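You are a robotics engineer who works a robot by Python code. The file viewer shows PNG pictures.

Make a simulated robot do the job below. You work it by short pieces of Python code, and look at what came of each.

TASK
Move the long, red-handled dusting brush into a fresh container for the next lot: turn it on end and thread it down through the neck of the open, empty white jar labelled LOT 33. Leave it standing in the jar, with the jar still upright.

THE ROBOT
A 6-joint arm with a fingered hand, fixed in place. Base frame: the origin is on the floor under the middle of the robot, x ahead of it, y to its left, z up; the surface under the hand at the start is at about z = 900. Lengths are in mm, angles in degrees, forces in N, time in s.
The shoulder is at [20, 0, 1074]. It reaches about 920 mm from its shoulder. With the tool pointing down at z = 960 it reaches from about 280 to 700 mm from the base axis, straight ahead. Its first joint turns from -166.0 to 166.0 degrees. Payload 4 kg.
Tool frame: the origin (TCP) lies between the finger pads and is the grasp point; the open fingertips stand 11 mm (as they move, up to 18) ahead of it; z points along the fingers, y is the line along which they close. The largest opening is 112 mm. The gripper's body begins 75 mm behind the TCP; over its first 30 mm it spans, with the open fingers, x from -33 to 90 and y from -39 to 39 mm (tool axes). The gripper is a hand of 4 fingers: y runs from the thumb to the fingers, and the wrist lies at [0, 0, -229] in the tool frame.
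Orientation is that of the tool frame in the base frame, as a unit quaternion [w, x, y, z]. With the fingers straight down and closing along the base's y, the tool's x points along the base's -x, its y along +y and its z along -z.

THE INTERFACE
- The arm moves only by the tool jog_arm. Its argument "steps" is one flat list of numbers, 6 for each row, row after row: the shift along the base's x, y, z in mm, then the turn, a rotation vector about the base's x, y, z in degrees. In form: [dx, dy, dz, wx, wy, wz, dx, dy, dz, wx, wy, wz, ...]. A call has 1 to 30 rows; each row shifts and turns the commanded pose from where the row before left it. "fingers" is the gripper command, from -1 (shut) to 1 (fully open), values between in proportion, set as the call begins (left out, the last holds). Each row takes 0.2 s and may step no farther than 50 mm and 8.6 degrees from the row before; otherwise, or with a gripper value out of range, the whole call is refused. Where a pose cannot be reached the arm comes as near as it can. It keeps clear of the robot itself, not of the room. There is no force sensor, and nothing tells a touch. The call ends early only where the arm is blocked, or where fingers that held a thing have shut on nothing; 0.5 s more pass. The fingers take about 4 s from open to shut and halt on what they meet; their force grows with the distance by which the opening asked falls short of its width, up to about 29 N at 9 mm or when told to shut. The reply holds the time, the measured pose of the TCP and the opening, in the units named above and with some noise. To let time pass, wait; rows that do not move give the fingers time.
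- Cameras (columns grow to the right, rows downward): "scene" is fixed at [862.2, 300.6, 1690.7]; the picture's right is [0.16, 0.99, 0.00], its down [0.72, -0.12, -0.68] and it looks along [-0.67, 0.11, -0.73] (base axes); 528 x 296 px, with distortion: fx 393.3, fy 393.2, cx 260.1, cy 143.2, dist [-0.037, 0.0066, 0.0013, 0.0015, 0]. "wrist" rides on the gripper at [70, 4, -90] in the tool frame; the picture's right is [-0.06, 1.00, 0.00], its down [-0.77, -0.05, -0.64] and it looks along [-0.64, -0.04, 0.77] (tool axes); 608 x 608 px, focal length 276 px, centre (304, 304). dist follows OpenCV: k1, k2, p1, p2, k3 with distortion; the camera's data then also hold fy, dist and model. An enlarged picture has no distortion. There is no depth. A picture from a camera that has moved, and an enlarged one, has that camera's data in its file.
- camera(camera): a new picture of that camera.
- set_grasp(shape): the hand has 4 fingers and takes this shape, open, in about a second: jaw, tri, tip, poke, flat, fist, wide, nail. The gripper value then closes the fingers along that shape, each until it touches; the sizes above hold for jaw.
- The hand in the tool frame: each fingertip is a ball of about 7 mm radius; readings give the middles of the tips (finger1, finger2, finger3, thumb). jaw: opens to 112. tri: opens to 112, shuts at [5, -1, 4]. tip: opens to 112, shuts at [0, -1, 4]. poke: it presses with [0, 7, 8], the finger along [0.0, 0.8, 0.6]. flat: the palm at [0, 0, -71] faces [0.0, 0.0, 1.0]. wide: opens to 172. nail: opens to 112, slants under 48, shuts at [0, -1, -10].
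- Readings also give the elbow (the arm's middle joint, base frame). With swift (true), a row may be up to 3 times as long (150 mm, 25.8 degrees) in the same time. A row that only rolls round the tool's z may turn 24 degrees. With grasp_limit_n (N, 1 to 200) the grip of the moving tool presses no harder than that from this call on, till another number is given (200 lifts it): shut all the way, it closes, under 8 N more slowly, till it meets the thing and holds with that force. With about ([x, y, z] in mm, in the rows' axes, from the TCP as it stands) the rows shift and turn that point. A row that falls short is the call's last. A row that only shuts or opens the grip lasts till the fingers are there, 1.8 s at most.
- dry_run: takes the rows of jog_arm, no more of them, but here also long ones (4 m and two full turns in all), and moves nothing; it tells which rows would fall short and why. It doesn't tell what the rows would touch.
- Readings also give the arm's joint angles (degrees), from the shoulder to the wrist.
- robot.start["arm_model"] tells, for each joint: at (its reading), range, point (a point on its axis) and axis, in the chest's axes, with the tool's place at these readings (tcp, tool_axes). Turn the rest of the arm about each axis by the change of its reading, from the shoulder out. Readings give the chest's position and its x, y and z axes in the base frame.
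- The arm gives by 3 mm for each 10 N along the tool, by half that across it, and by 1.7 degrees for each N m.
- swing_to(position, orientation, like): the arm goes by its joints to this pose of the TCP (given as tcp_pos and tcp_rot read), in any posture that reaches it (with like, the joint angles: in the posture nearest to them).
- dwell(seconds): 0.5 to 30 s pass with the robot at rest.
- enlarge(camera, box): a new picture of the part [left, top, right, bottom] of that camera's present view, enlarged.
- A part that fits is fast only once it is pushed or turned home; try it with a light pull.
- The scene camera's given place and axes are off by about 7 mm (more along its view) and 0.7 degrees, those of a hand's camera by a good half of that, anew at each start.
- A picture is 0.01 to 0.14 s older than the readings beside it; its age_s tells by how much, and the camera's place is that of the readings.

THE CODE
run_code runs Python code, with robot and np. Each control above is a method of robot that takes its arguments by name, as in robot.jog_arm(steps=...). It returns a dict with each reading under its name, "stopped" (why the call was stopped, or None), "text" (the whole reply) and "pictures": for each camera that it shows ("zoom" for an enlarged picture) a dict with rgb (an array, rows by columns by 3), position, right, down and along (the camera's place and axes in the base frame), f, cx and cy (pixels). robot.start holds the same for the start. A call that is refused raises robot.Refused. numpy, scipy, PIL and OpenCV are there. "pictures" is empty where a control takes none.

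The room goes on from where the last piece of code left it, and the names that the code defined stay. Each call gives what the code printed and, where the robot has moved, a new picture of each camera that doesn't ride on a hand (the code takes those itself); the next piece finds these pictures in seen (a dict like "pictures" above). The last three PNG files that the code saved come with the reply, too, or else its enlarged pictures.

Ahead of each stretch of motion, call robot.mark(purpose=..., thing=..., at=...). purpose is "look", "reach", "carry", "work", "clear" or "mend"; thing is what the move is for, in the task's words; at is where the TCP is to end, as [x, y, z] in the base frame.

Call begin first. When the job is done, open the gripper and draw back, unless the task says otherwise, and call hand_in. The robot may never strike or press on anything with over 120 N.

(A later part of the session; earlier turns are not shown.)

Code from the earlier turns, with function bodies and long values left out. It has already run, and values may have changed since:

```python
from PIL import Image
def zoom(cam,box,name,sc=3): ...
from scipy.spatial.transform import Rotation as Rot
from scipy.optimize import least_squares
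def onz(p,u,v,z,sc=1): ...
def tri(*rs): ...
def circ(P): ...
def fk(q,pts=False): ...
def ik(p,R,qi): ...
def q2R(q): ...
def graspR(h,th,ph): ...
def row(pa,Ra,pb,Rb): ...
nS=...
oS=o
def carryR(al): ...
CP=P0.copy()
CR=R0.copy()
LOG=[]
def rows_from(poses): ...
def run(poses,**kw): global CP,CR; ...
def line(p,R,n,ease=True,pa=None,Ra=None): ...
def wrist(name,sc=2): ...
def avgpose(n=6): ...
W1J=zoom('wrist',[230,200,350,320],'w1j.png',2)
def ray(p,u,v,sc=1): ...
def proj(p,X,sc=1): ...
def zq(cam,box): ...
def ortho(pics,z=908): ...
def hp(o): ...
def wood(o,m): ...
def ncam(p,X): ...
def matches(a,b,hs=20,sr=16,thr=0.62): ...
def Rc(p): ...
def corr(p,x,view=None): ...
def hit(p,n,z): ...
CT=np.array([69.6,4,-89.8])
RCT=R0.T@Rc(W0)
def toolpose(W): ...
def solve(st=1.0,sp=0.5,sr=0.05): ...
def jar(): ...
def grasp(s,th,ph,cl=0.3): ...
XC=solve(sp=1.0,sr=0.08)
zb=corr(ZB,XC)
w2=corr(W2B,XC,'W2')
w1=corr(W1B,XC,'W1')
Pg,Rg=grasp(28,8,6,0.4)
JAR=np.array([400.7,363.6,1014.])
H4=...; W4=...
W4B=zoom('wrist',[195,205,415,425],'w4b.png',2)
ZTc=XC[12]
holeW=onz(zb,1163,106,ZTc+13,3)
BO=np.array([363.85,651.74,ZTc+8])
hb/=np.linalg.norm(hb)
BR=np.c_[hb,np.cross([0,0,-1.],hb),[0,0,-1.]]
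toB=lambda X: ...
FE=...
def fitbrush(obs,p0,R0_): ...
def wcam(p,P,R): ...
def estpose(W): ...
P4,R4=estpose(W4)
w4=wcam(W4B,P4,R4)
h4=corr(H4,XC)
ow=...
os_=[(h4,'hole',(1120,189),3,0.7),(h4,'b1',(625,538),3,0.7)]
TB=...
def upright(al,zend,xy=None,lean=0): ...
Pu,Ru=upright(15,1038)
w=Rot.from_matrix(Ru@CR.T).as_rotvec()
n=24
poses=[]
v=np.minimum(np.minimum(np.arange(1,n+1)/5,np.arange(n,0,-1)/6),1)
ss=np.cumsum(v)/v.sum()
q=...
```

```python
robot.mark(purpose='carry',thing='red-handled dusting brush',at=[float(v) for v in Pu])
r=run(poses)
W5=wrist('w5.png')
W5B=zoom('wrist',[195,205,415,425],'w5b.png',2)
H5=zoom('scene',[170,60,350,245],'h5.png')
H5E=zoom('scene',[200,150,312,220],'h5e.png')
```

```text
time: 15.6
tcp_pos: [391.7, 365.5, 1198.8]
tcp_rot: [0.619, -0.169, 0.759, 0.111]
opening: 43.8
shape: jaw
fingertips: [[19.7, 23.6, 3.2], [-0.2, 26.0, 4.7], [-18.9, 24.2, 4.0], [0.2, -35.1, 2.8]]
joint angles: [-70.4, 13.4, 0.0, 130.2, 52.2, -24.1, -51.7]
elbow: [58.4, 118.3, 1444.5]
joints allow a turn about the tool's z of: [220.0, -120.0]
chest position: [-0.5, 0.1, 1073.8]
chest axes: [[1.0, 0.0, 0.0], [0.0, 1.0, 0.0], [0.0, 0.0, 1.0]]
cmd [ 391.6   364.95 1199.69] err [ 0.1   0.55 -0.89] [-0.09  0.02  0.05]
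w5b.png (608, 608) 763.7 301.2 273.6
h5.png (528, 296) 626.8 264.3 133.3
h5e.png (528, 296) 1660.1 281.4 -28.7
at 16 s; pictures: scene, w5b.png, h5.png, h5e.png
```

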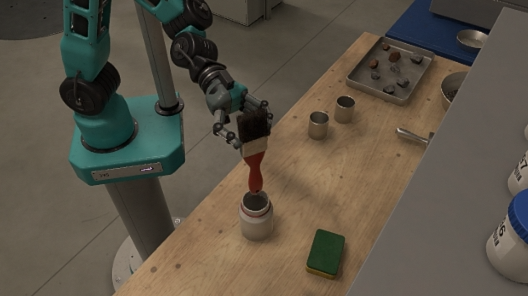

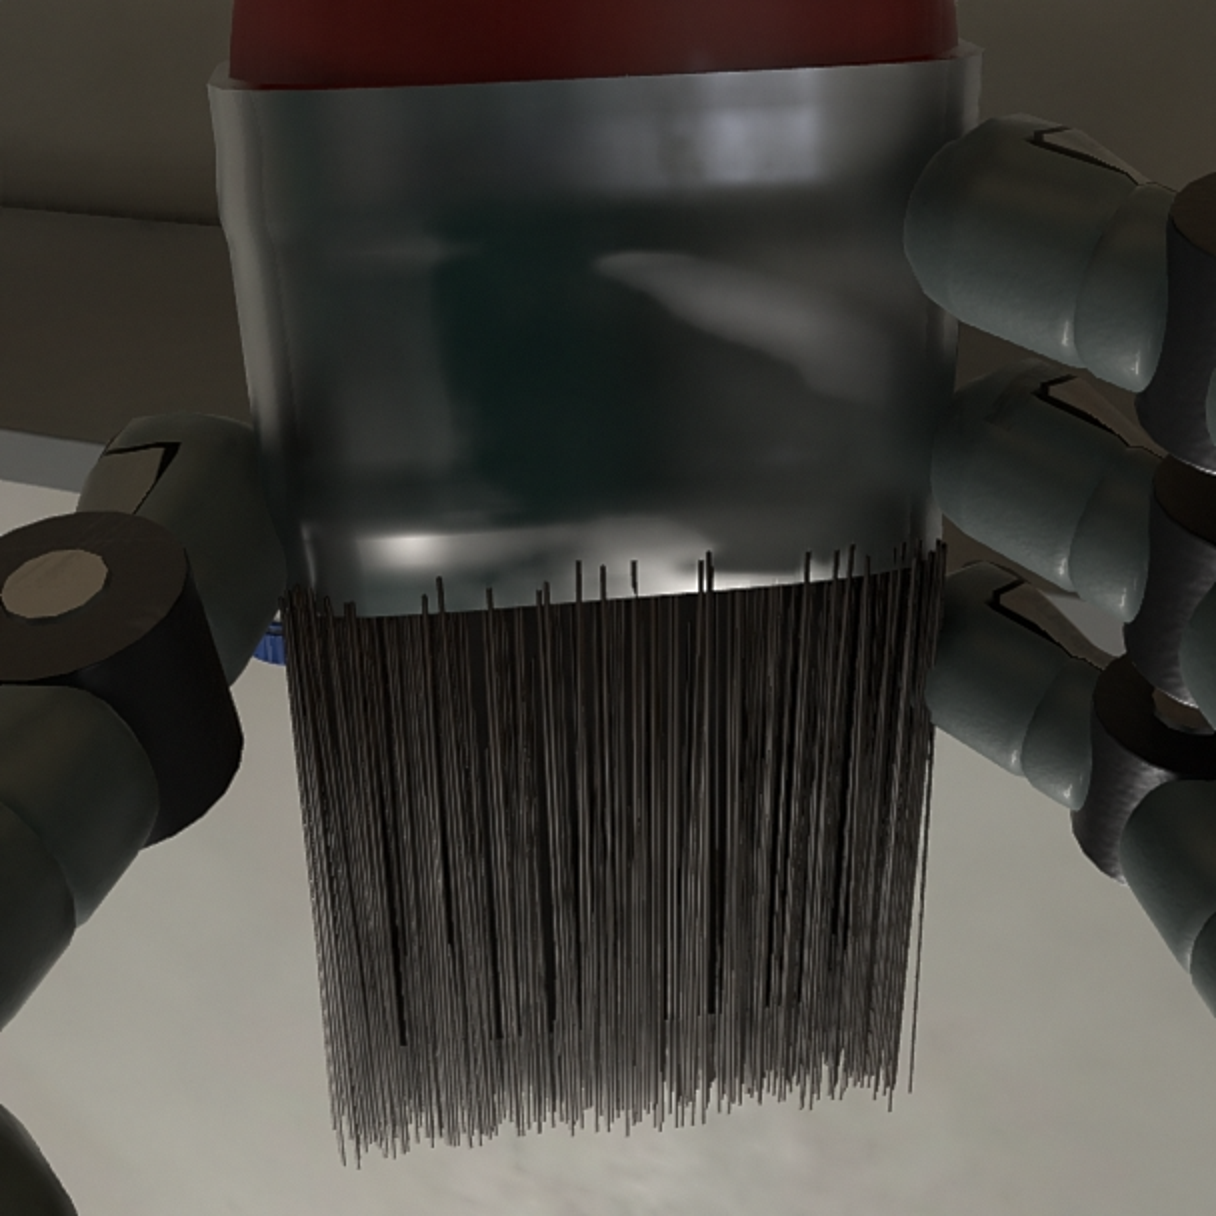

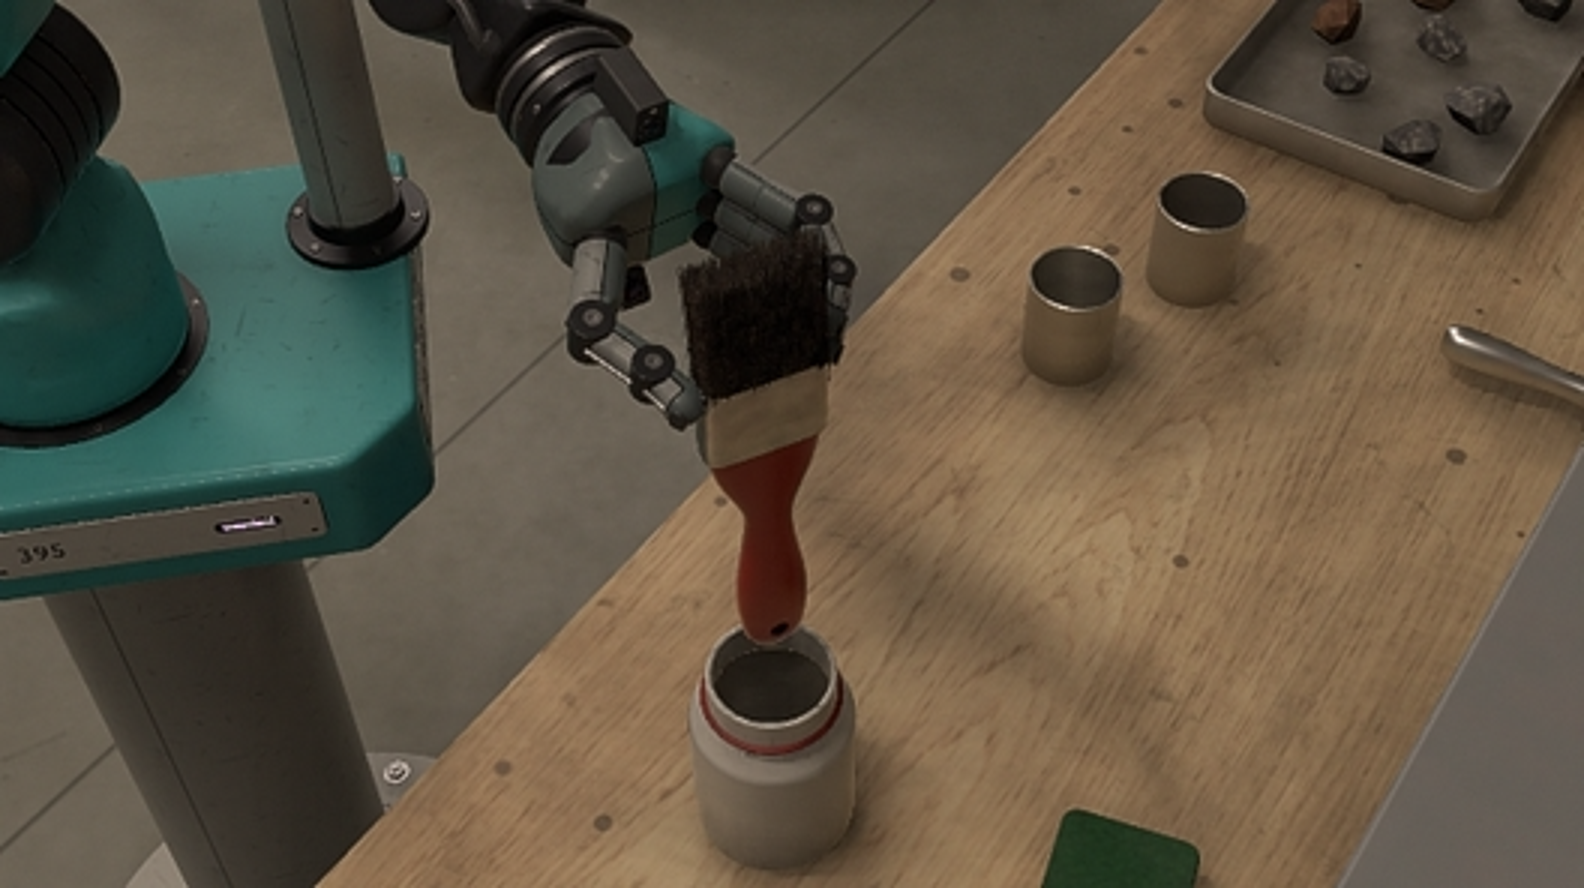

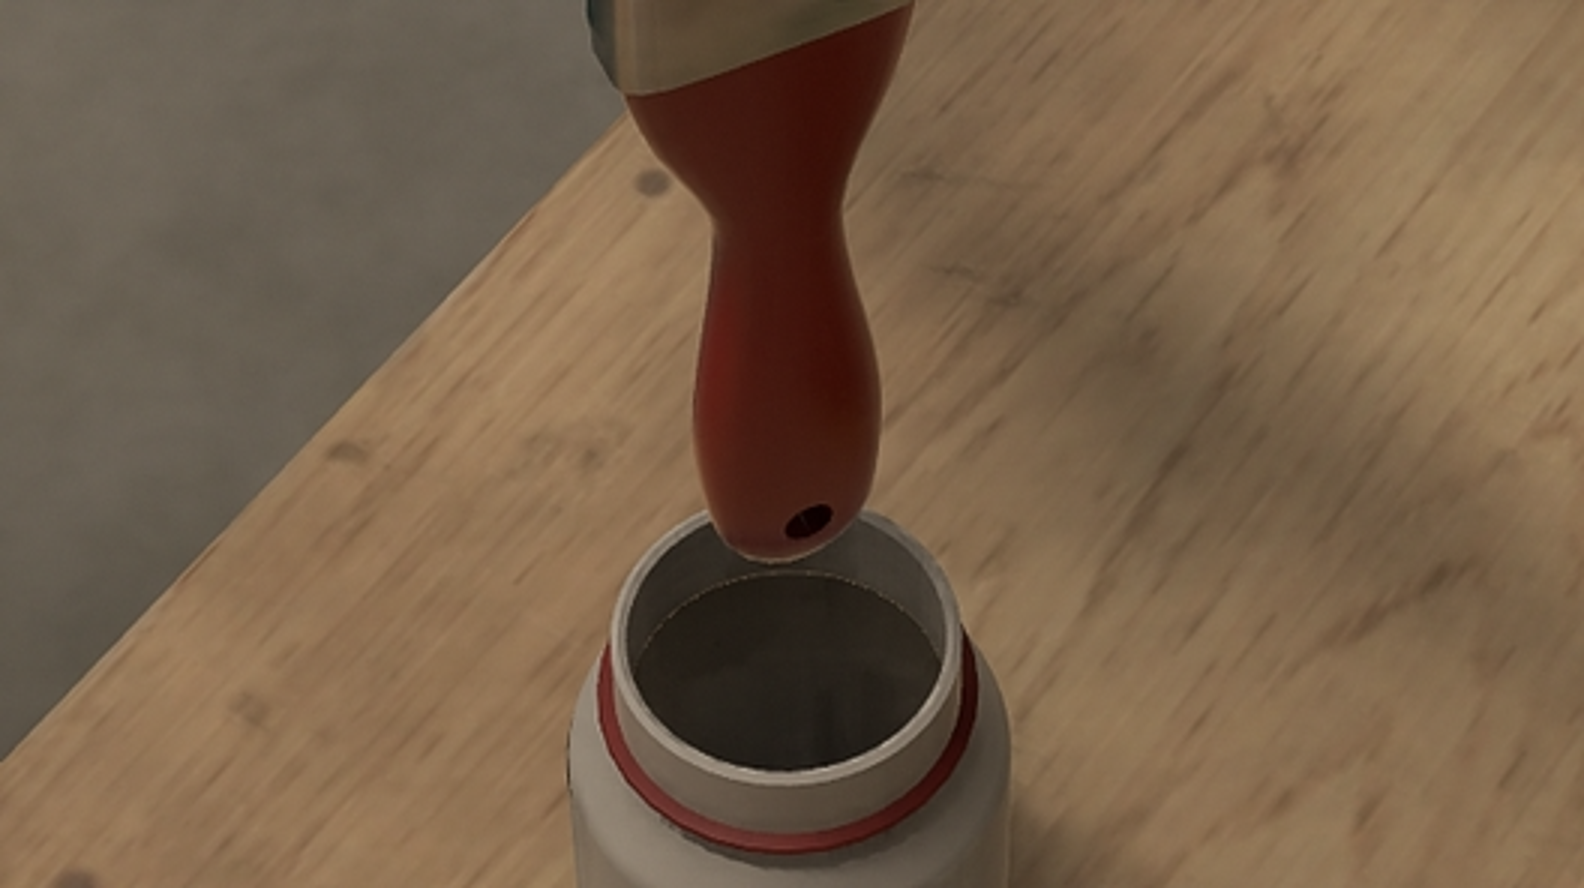

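```python
h5=corr(H5E,XC);P5,R5=estpose(W5)
def bw(v,P=None,R=None): return (P5 if P is None else P)+(R5 if R is None else R)@(TB[0]+TB[1]@np.array(v,float))
for v in ([116.7,-0.5,6],[131.4,-0.5,0],[0,0,8],[0,-25.5,0],[0,25.5,0]): print(v,bw(v),proj(h5,bw(v),3))
print('hole seen',onz(h5,808,521,bw([116.7,-.5,6])[2],3))
print('jar',circ(np.array([onz(h5,*a,1014,3) for a in [(626,638),(784,771),(945,638),(668,727),(900,729),(690,530),(885,533)]])))
```

```text
[[ 390.6   364.37 1198.21]
 [ 391.7   365.5  1198.8 ]
 [ 390.33  365.56 1200.27]
 [ 391.6   364.95 1199.69]]
[116.7, -0.5, 6] [ 405.72  364.73 1052.2 ] [[792.95 521.94]]
[131.4, -0.5, 0] [ 399.89  363.15 1037.51] [[779.14 547.72]]
[0, 0, 8] [ 407.81  365.84 1168.89] [[788.98  49.53]]
[0, -25.5, 0] [ 406.76  339.13 1168.92] [[602.16  68.86]]
[0, 25.5, 0] [ 393.42  388.36 1168.91] [[926.49 -44.74]]
hole seen [ 405.96  367.13 1052.2 ]
jar (array([400.71, 363.61]), np.float64(53.09406096591659), array([-0.07,  0.17, -0.02, -0.23,  0.08,  0.25, -0.18]))
at 16 s; pictures: none, as the robot has not moved
```

```python
wj=corr(W1J,XC,'W1')
for z in (902,905,908,911): print(z,[round(float(np.linalg.norm(onz(wj,*a,z,2)[:2]-[383.2,444.0])),1) for a in [(600,740),(470,715),(740,700)]])
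Pd,Rd=upright(15,906,xy=[401.0,363.0])
poses=line(Pd,Rd,13)
d=robot.dry_run(steps=rows_from(poses))['text'];print(d)
if d.startswith('every'):
    robot.mark(purpose='carry',thing='red-handled dusting brush into the jar LOT 33',at=[float(v) for v in Pd])
    r=run(poses)
    W6=wrist('w6.png')
    W6B=zoom('wrist',[195,205,415,425],'w6b.png',2)
    H6=zoom('scene',[190,130,322,248],'h6.png')
```

```text
902 [37.3, 36.7, 37.5]
905 [36.1, 35.6, 36.3]
908 [34.8, 34.4, 35.2]
911 [33.6, 33.3, 34.0]
every row is in reach
fingertips at the last pose, as now bent (base frame): [[382.0, 385.0, 1047.0], [385.0, 390.0, 1065.0], [388.0, 390.0, 1084.0], [407.0, 334.0, 1068.0]]
time: 18.6
tcp_pos: [390.8, 366.4, 1066.3]
tcp_rot: [0.619, -0.169, 0.759, 0.112]
opening: 43.8
shape: jaw
fingertips: [[19.7, 23.6, 3.2], [-0.2, 26.0, 4.7], [-18.9, 24.2, 4.0], [0.2, -35.1, 2.8]]
joint angles: [-72.6, 37.5, 0.0, 139.7, 72.1, -38.3, -15.9]
elbow: [98.5, 252.5, 1359.4]
joints allow a turn about the tool's z of: [190.0, -150.0]
chest position: [-0.5, 0.1, 1073.8]
chest axes: [[1.0, 0.0, 0.0], [0.0, 1.0, 0.0], [0.0, 0.0, 1.0]]
cmd [ 391.9   364.35 1067.69] err [-1.1   2.05 -1.39] [-0.01  0.04  0.12]
w6b.png (608, 608) 763.7 301.2 273.6
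h6.png (528, 296) 983.6 274.5 33.1
at 19 s; pictures: scene, w6.png, w6b.png, h6.png
```

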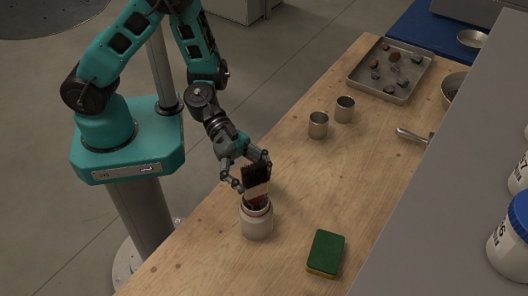

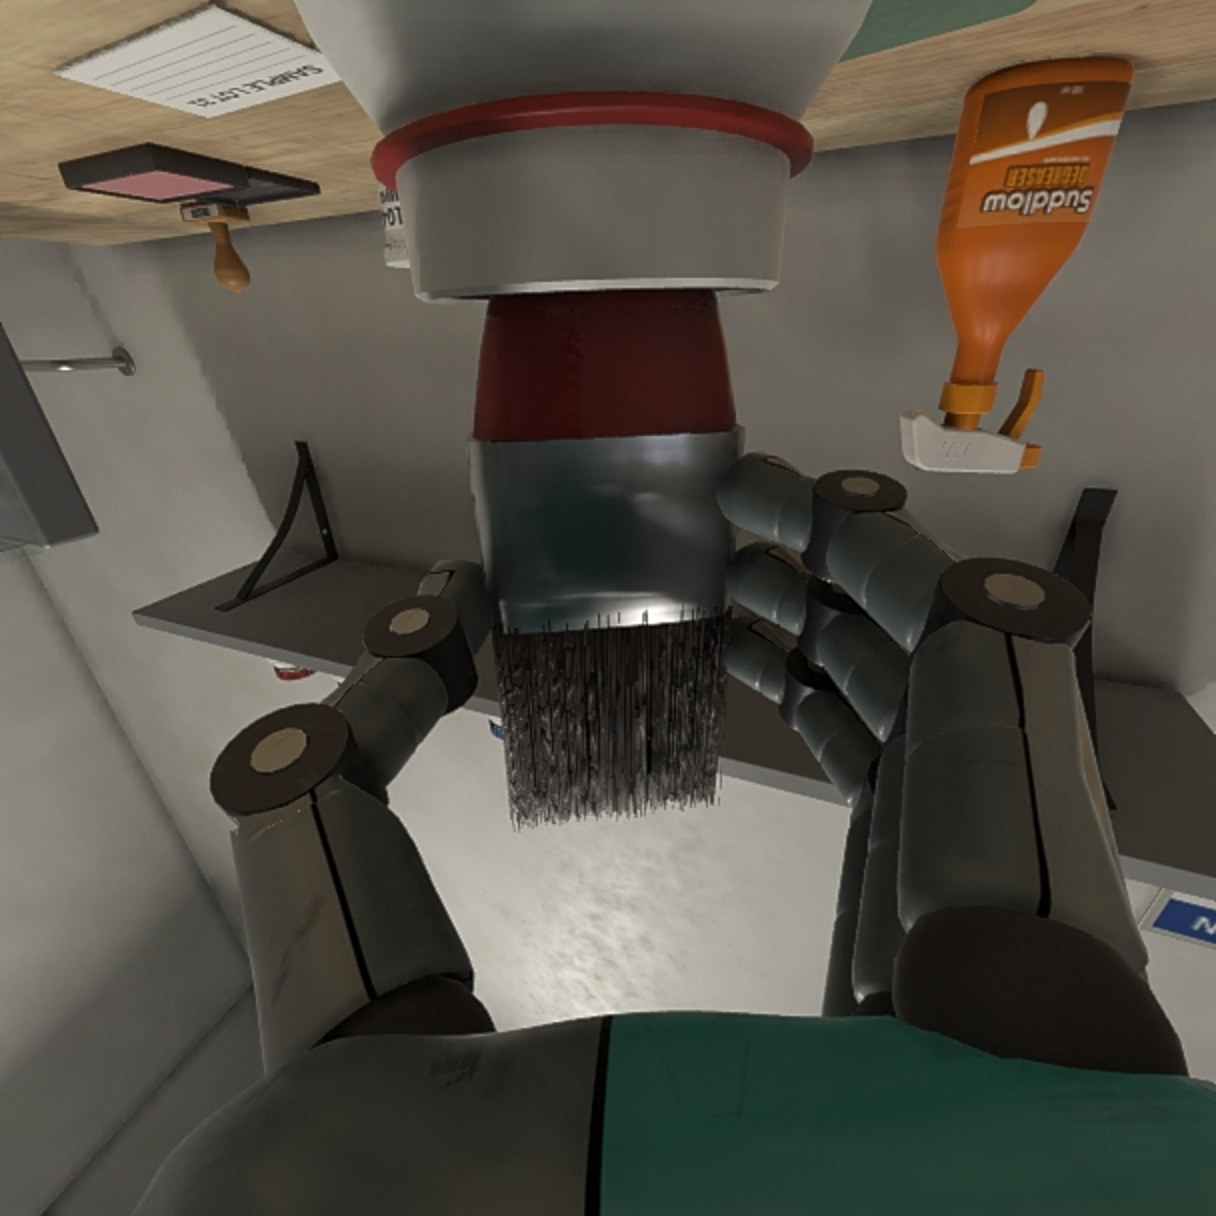

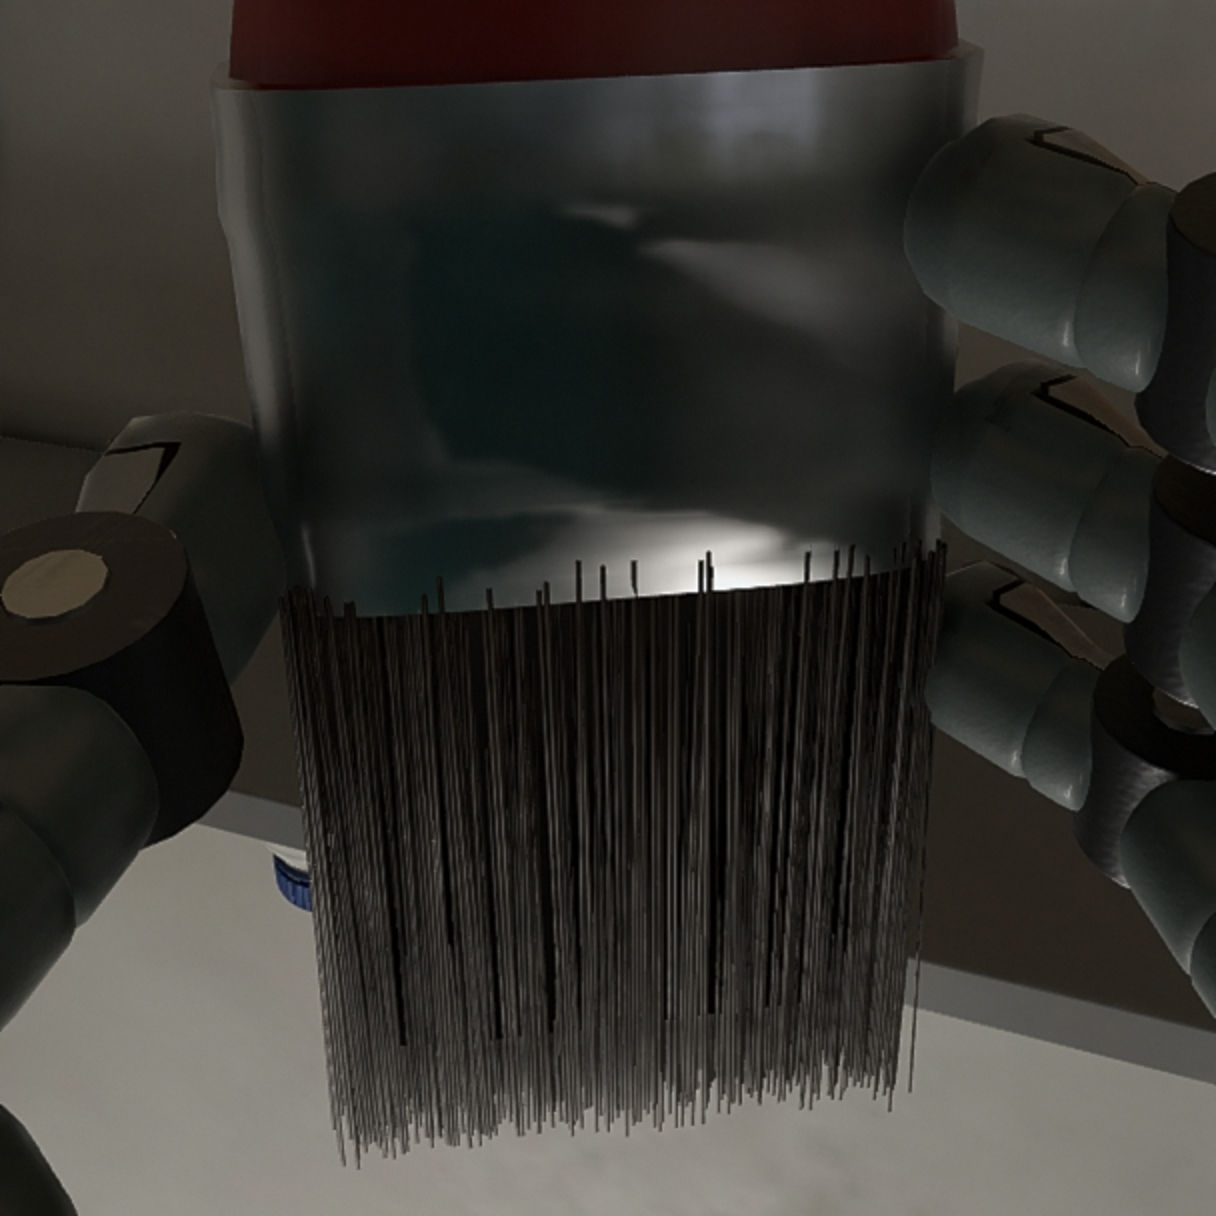

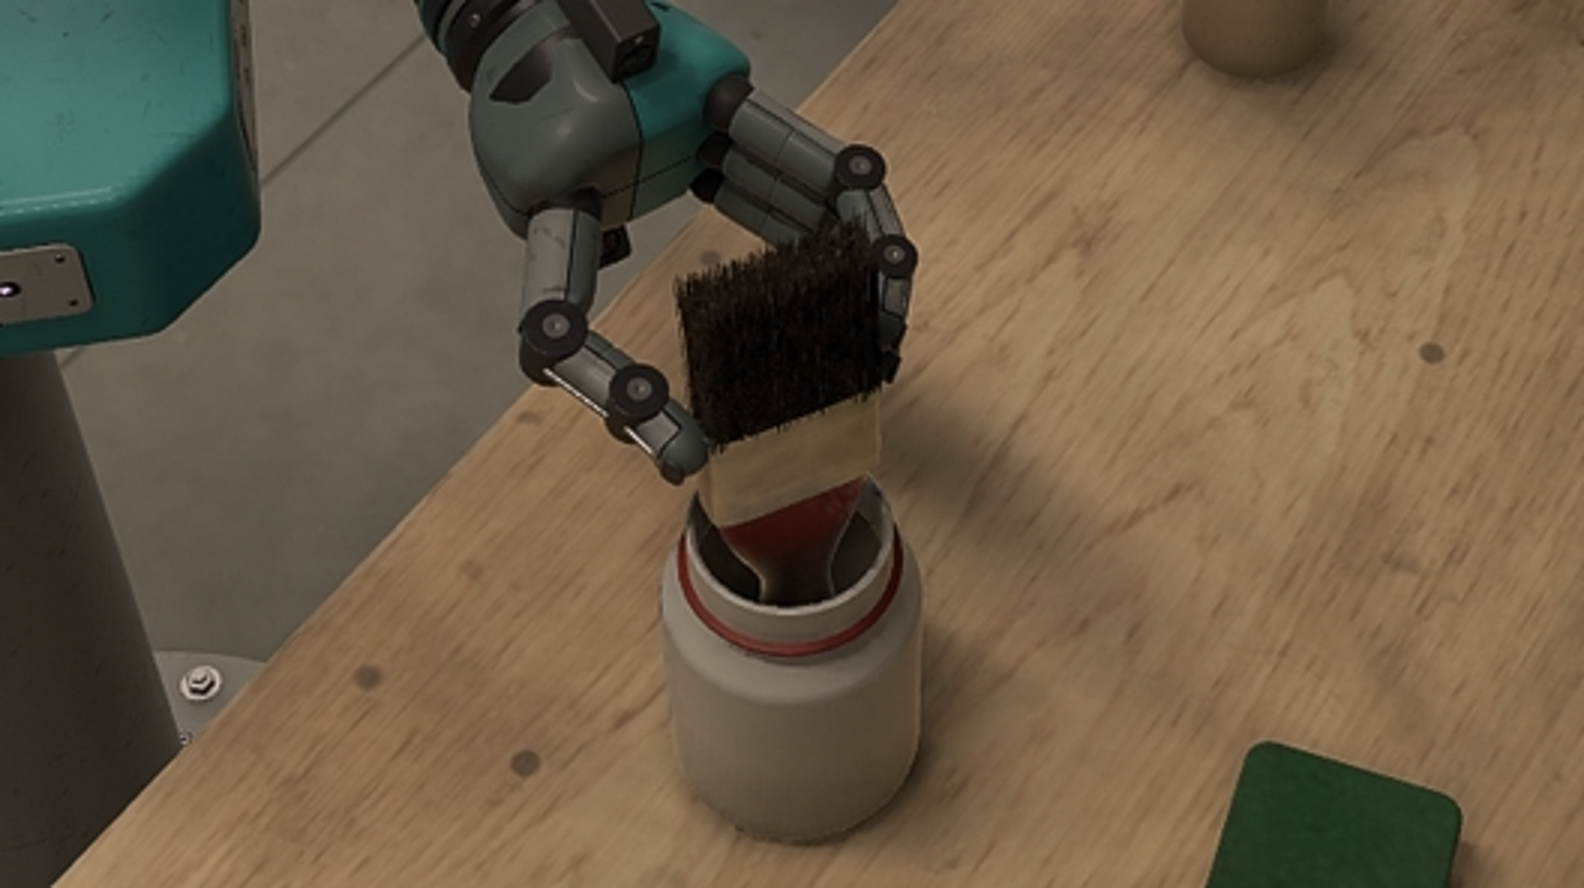

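```python
robot.mark(purpose='clear',thing='red-handled dusting brush',at=[float(v) for v in CP])
r=run([(CP,CR)],fingers=0.7)
W7=wrist('w7.png')
H7=zoom('scene',[190,130,322,248],'h7.png')
back=-CR[:,2].copy();back[2]=0;back/=np.linalg.norm(back)
Pr=CP+75*back+[0,0,85]
print(Pr,ik(Pr,CR,r['joint angles']),robot.dry_run(steps=rows_from(line(Pr,CR,7)))['text'])
```

```text
time: 20.6
tcp_pos: [390.9, 366.3, 1066.7]
tcp_rot: [0.619, -0.169, 0.759, 0.112]
opening: 95.9
shape: jaw
fingertips: [[19.3, 53.9, 5.0], [-0.5, 54.3, 4.9], [-19.4, 53.7, 5.0], [-0.3, -56.3, 2.8]]
joint angles: [-72.6, 37.4, 0.0, 139.6, 72.1, -38.3, -16.0]
elbow: [100.4, 254.6, 1361.3]
joints allow a turn about the tool's z of: [190.0, -150.0]
chest position: [-0.5, 0.1, 1073.8]
chest axes: [[1.0, 0.0, 0.0], [0.0, 1.0, 0.0], [0.0, 0.0, 1.0]]
cmd [ 391.9   364.35 1067.69] err [-1.    1.95 -0.99] [-0.01  0.04  0.12]
h7.png (528, 296) 983.6 274.5 33.1
[ 322.7   335.42 1152.69] (array([-84.66,  17.79,   0.  , 146.77,  69.49, -22.8 , -24.93]), 1.9215352509808314e-13) every row is in reach
fingertips at the last pose, as now bent (base frame): [[301.0, 385.0, 1131.0], [305.0, 387.0, 1149.0], [308.0, 390.0, 1168.0], [347.0, 285.0, 1154.0]]
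at 21 s; pictures: scene, w7.png, h7.png
```

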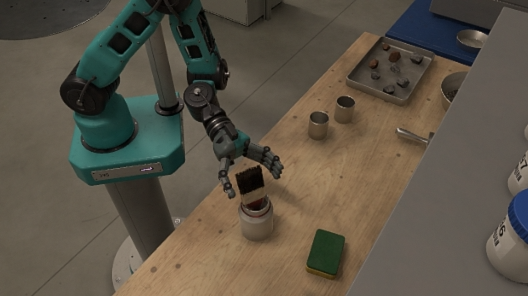

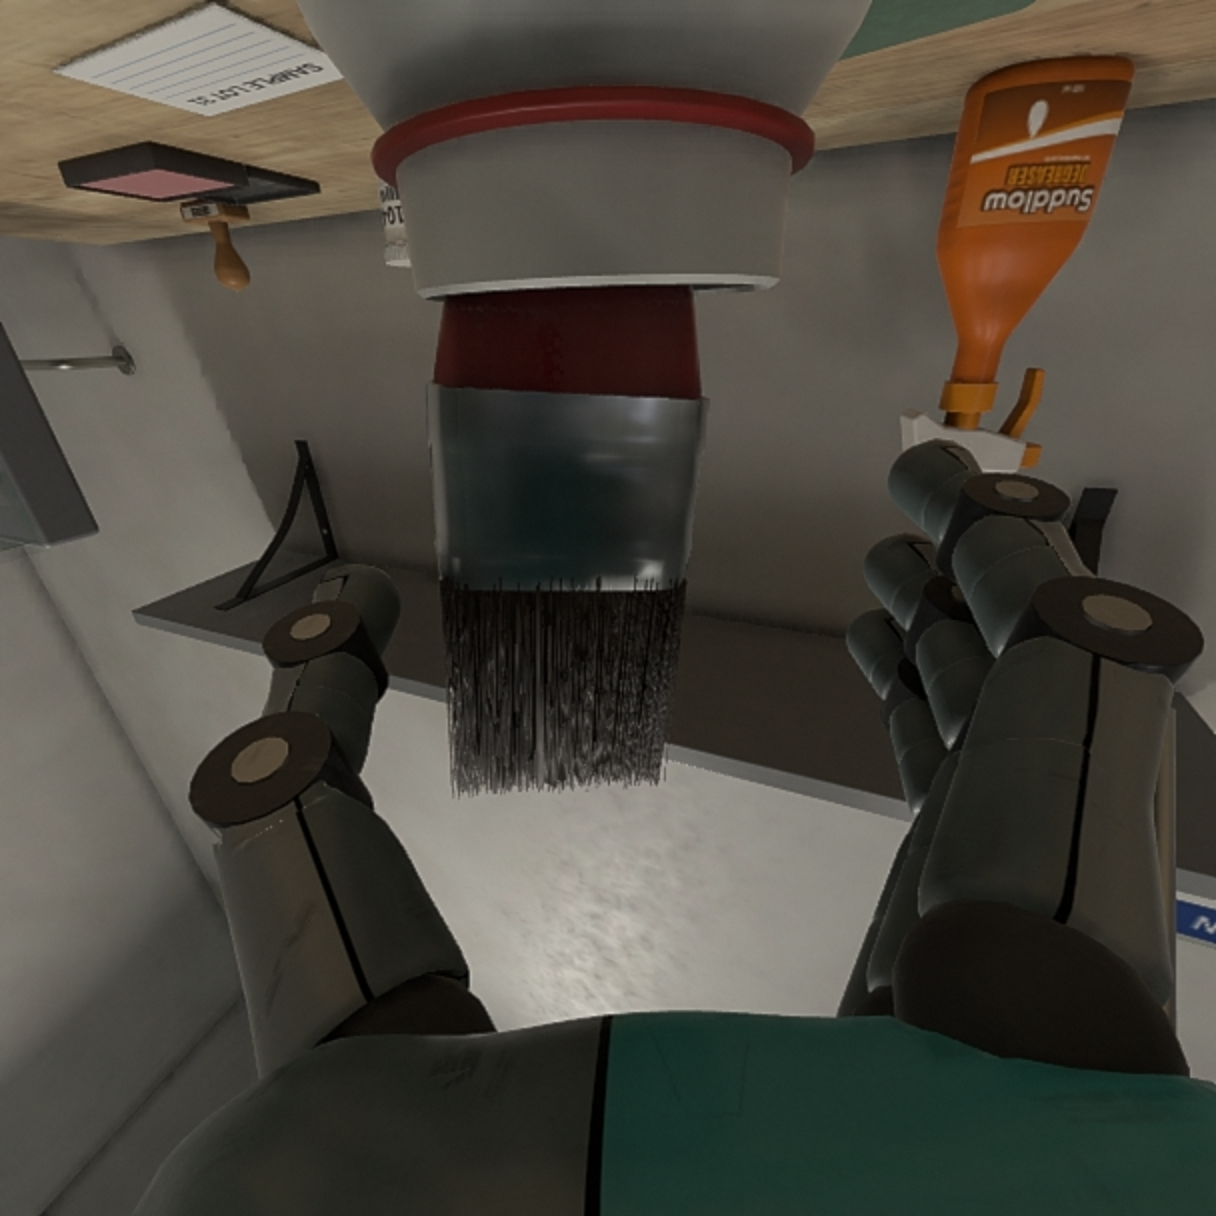

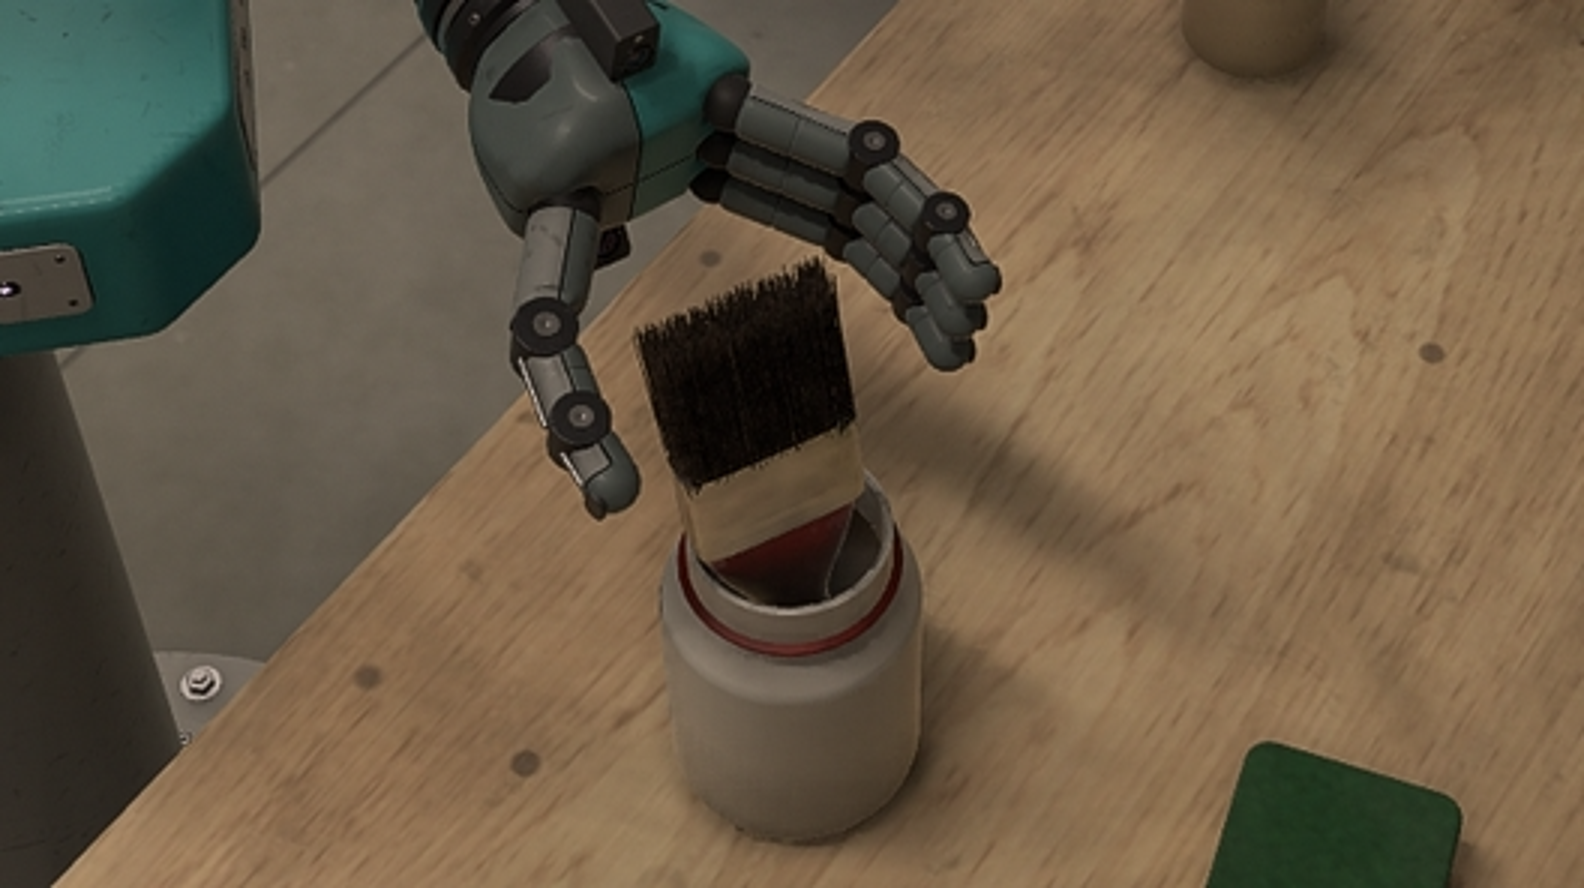

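```python
Pr=CP+58*back+[0,0,125];poses=[]
for i in range(1,9):
    s=(1-np.cos(np.pi*i/8))/2
    poses.append((CP+58*back*(1-(1-s)**1.6)+np.array([0,0,125])*s,CR))
d=robot.dry_run(steps=rows_from(poses))['text'];print(d)
if d.startswith('every'):
    robot.mark(purpose='clear',thing='red-handled dusting brush',at=[float(v) for v in Pr])
    r=run(poses,fingers=1)
    H8=zoom('scene',[190,130,322,248],'h8.png')
    H9=zoom('scene',[210,186,302,242],'h9.png')
    p=robot.camera(camera='scene')['pictures']['scene'];Image.fromarray(p['rgb']).resize((1584,888),Image.LANCZOS).save('s.png')
```

```text
every row is in reach
fingertips at the last pose, as now bent (base frame): [[317.0, 391.0, 1171.0], [320.0, 394.0, 1189.0], [324.0, 396.0, 1208.0], [362.0, 291.0, 1194.0]]
time: 22.7
tcp_pos: [335.6, 343.6, 1193.6]
tcp_rot: [0.619, -0.17, 0.759, 0.111]
opening: 111.6
shape: jaw
fingertips: [[19.4, 62.1, 5.0], [0.7, 62.9, 5.3], [-18.3, 63.4, 3.3], [-0.6, -63.2, 3.1]]
joint angles: [-81.0, 11.0, 0.0, 139.6, 62.3, -20.3, -40.3]
elbow: [35.9, 110.8, 1448.5]
joints allow a turn about the tool's z of: [210.0, -130.0]
chest position: [-0.5, 0.0, 1073.8]
chest axes: [[1.0, 0.0, 0.0], [0.0, 1.0, 0.0001], [0.0, -0.0001, 1.0]]
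cmd [ 338.39  341.98 1192.69] err [-2.79  1.62  0.91] [-0.16  0.01  0.14]
h8.png (528, 296) 983.6 274.5 33.1
h9.png (528, 296) 2071.9 286.0 -225.5
at 23 s; pictures: scene, h8.png, h9.png, s.png
```

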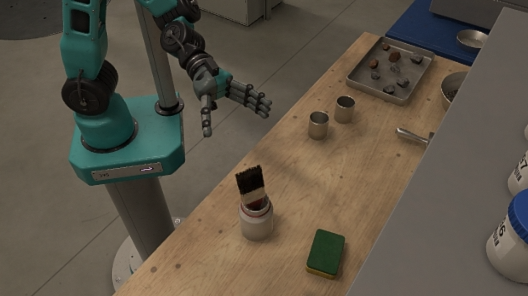

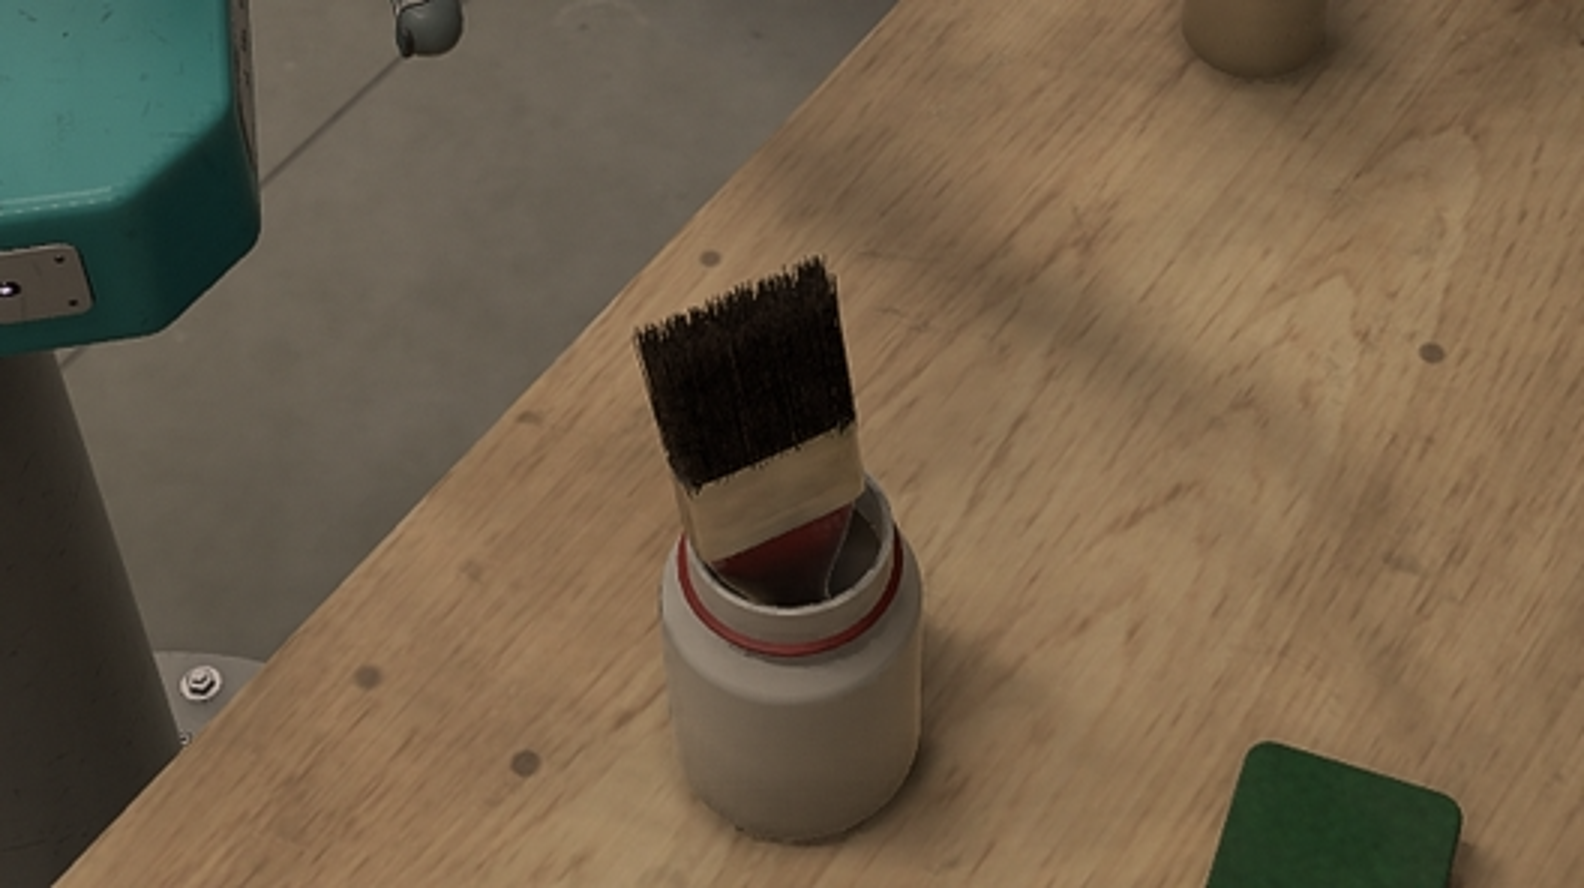

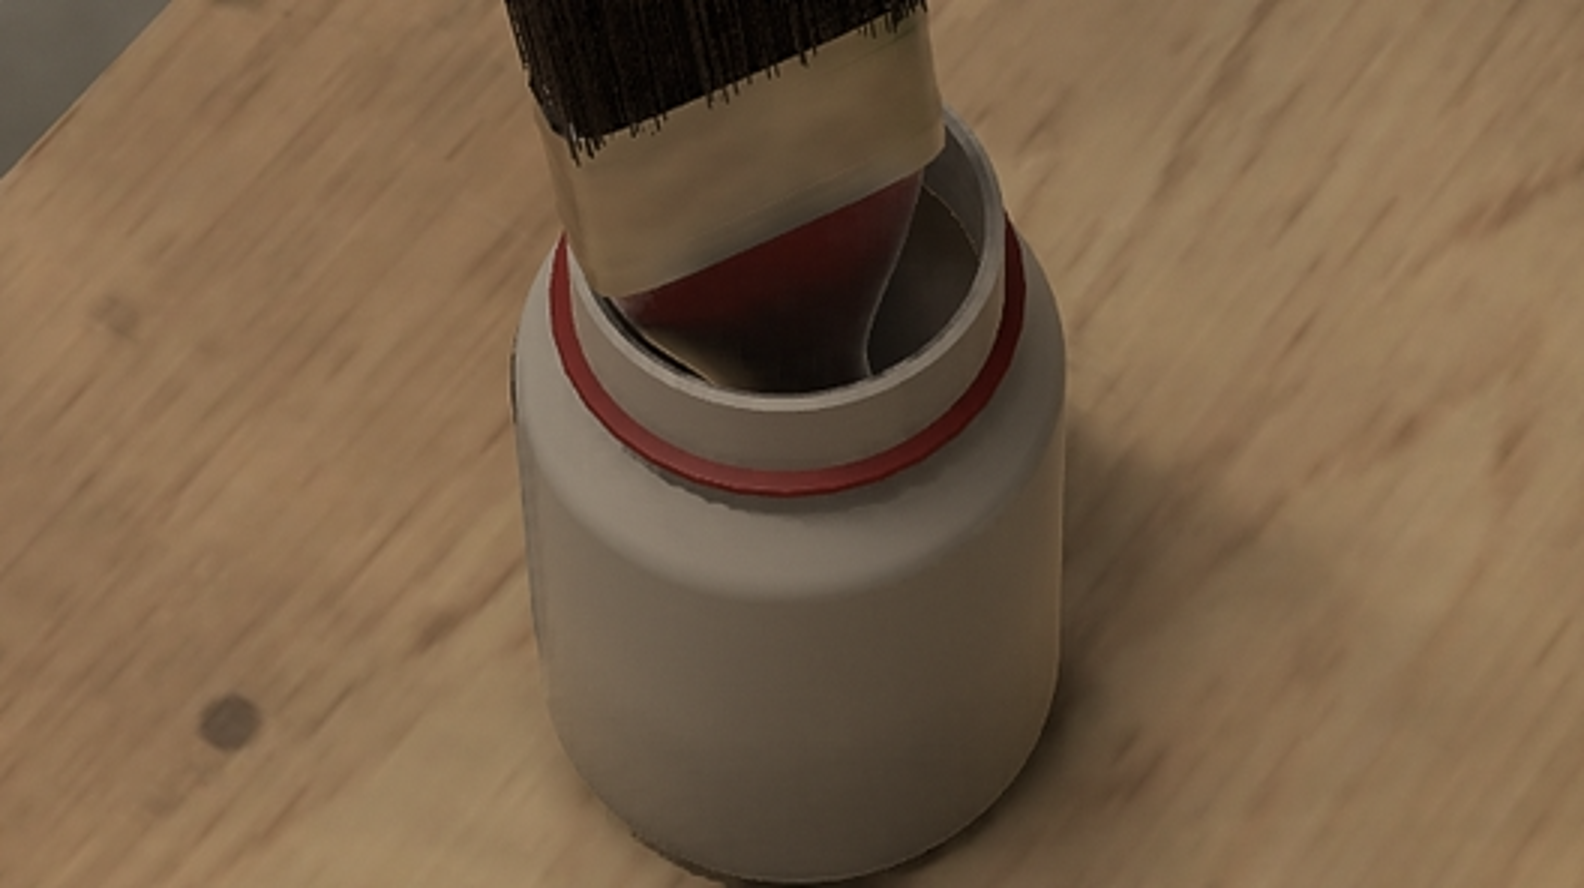

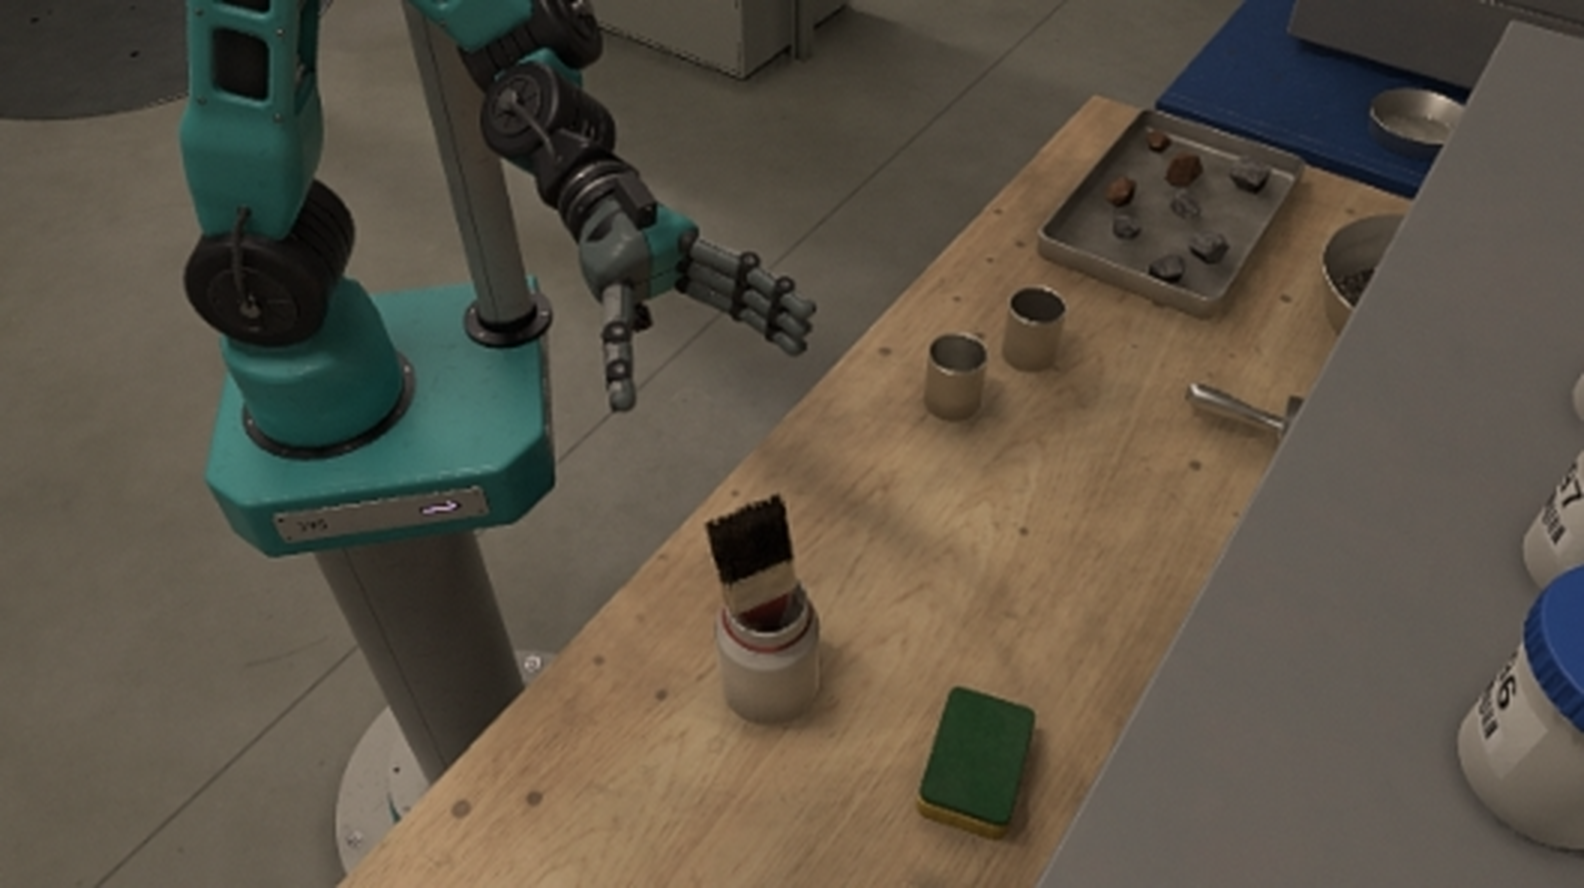

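Request:
hand_in()

```text
Handed in.
```

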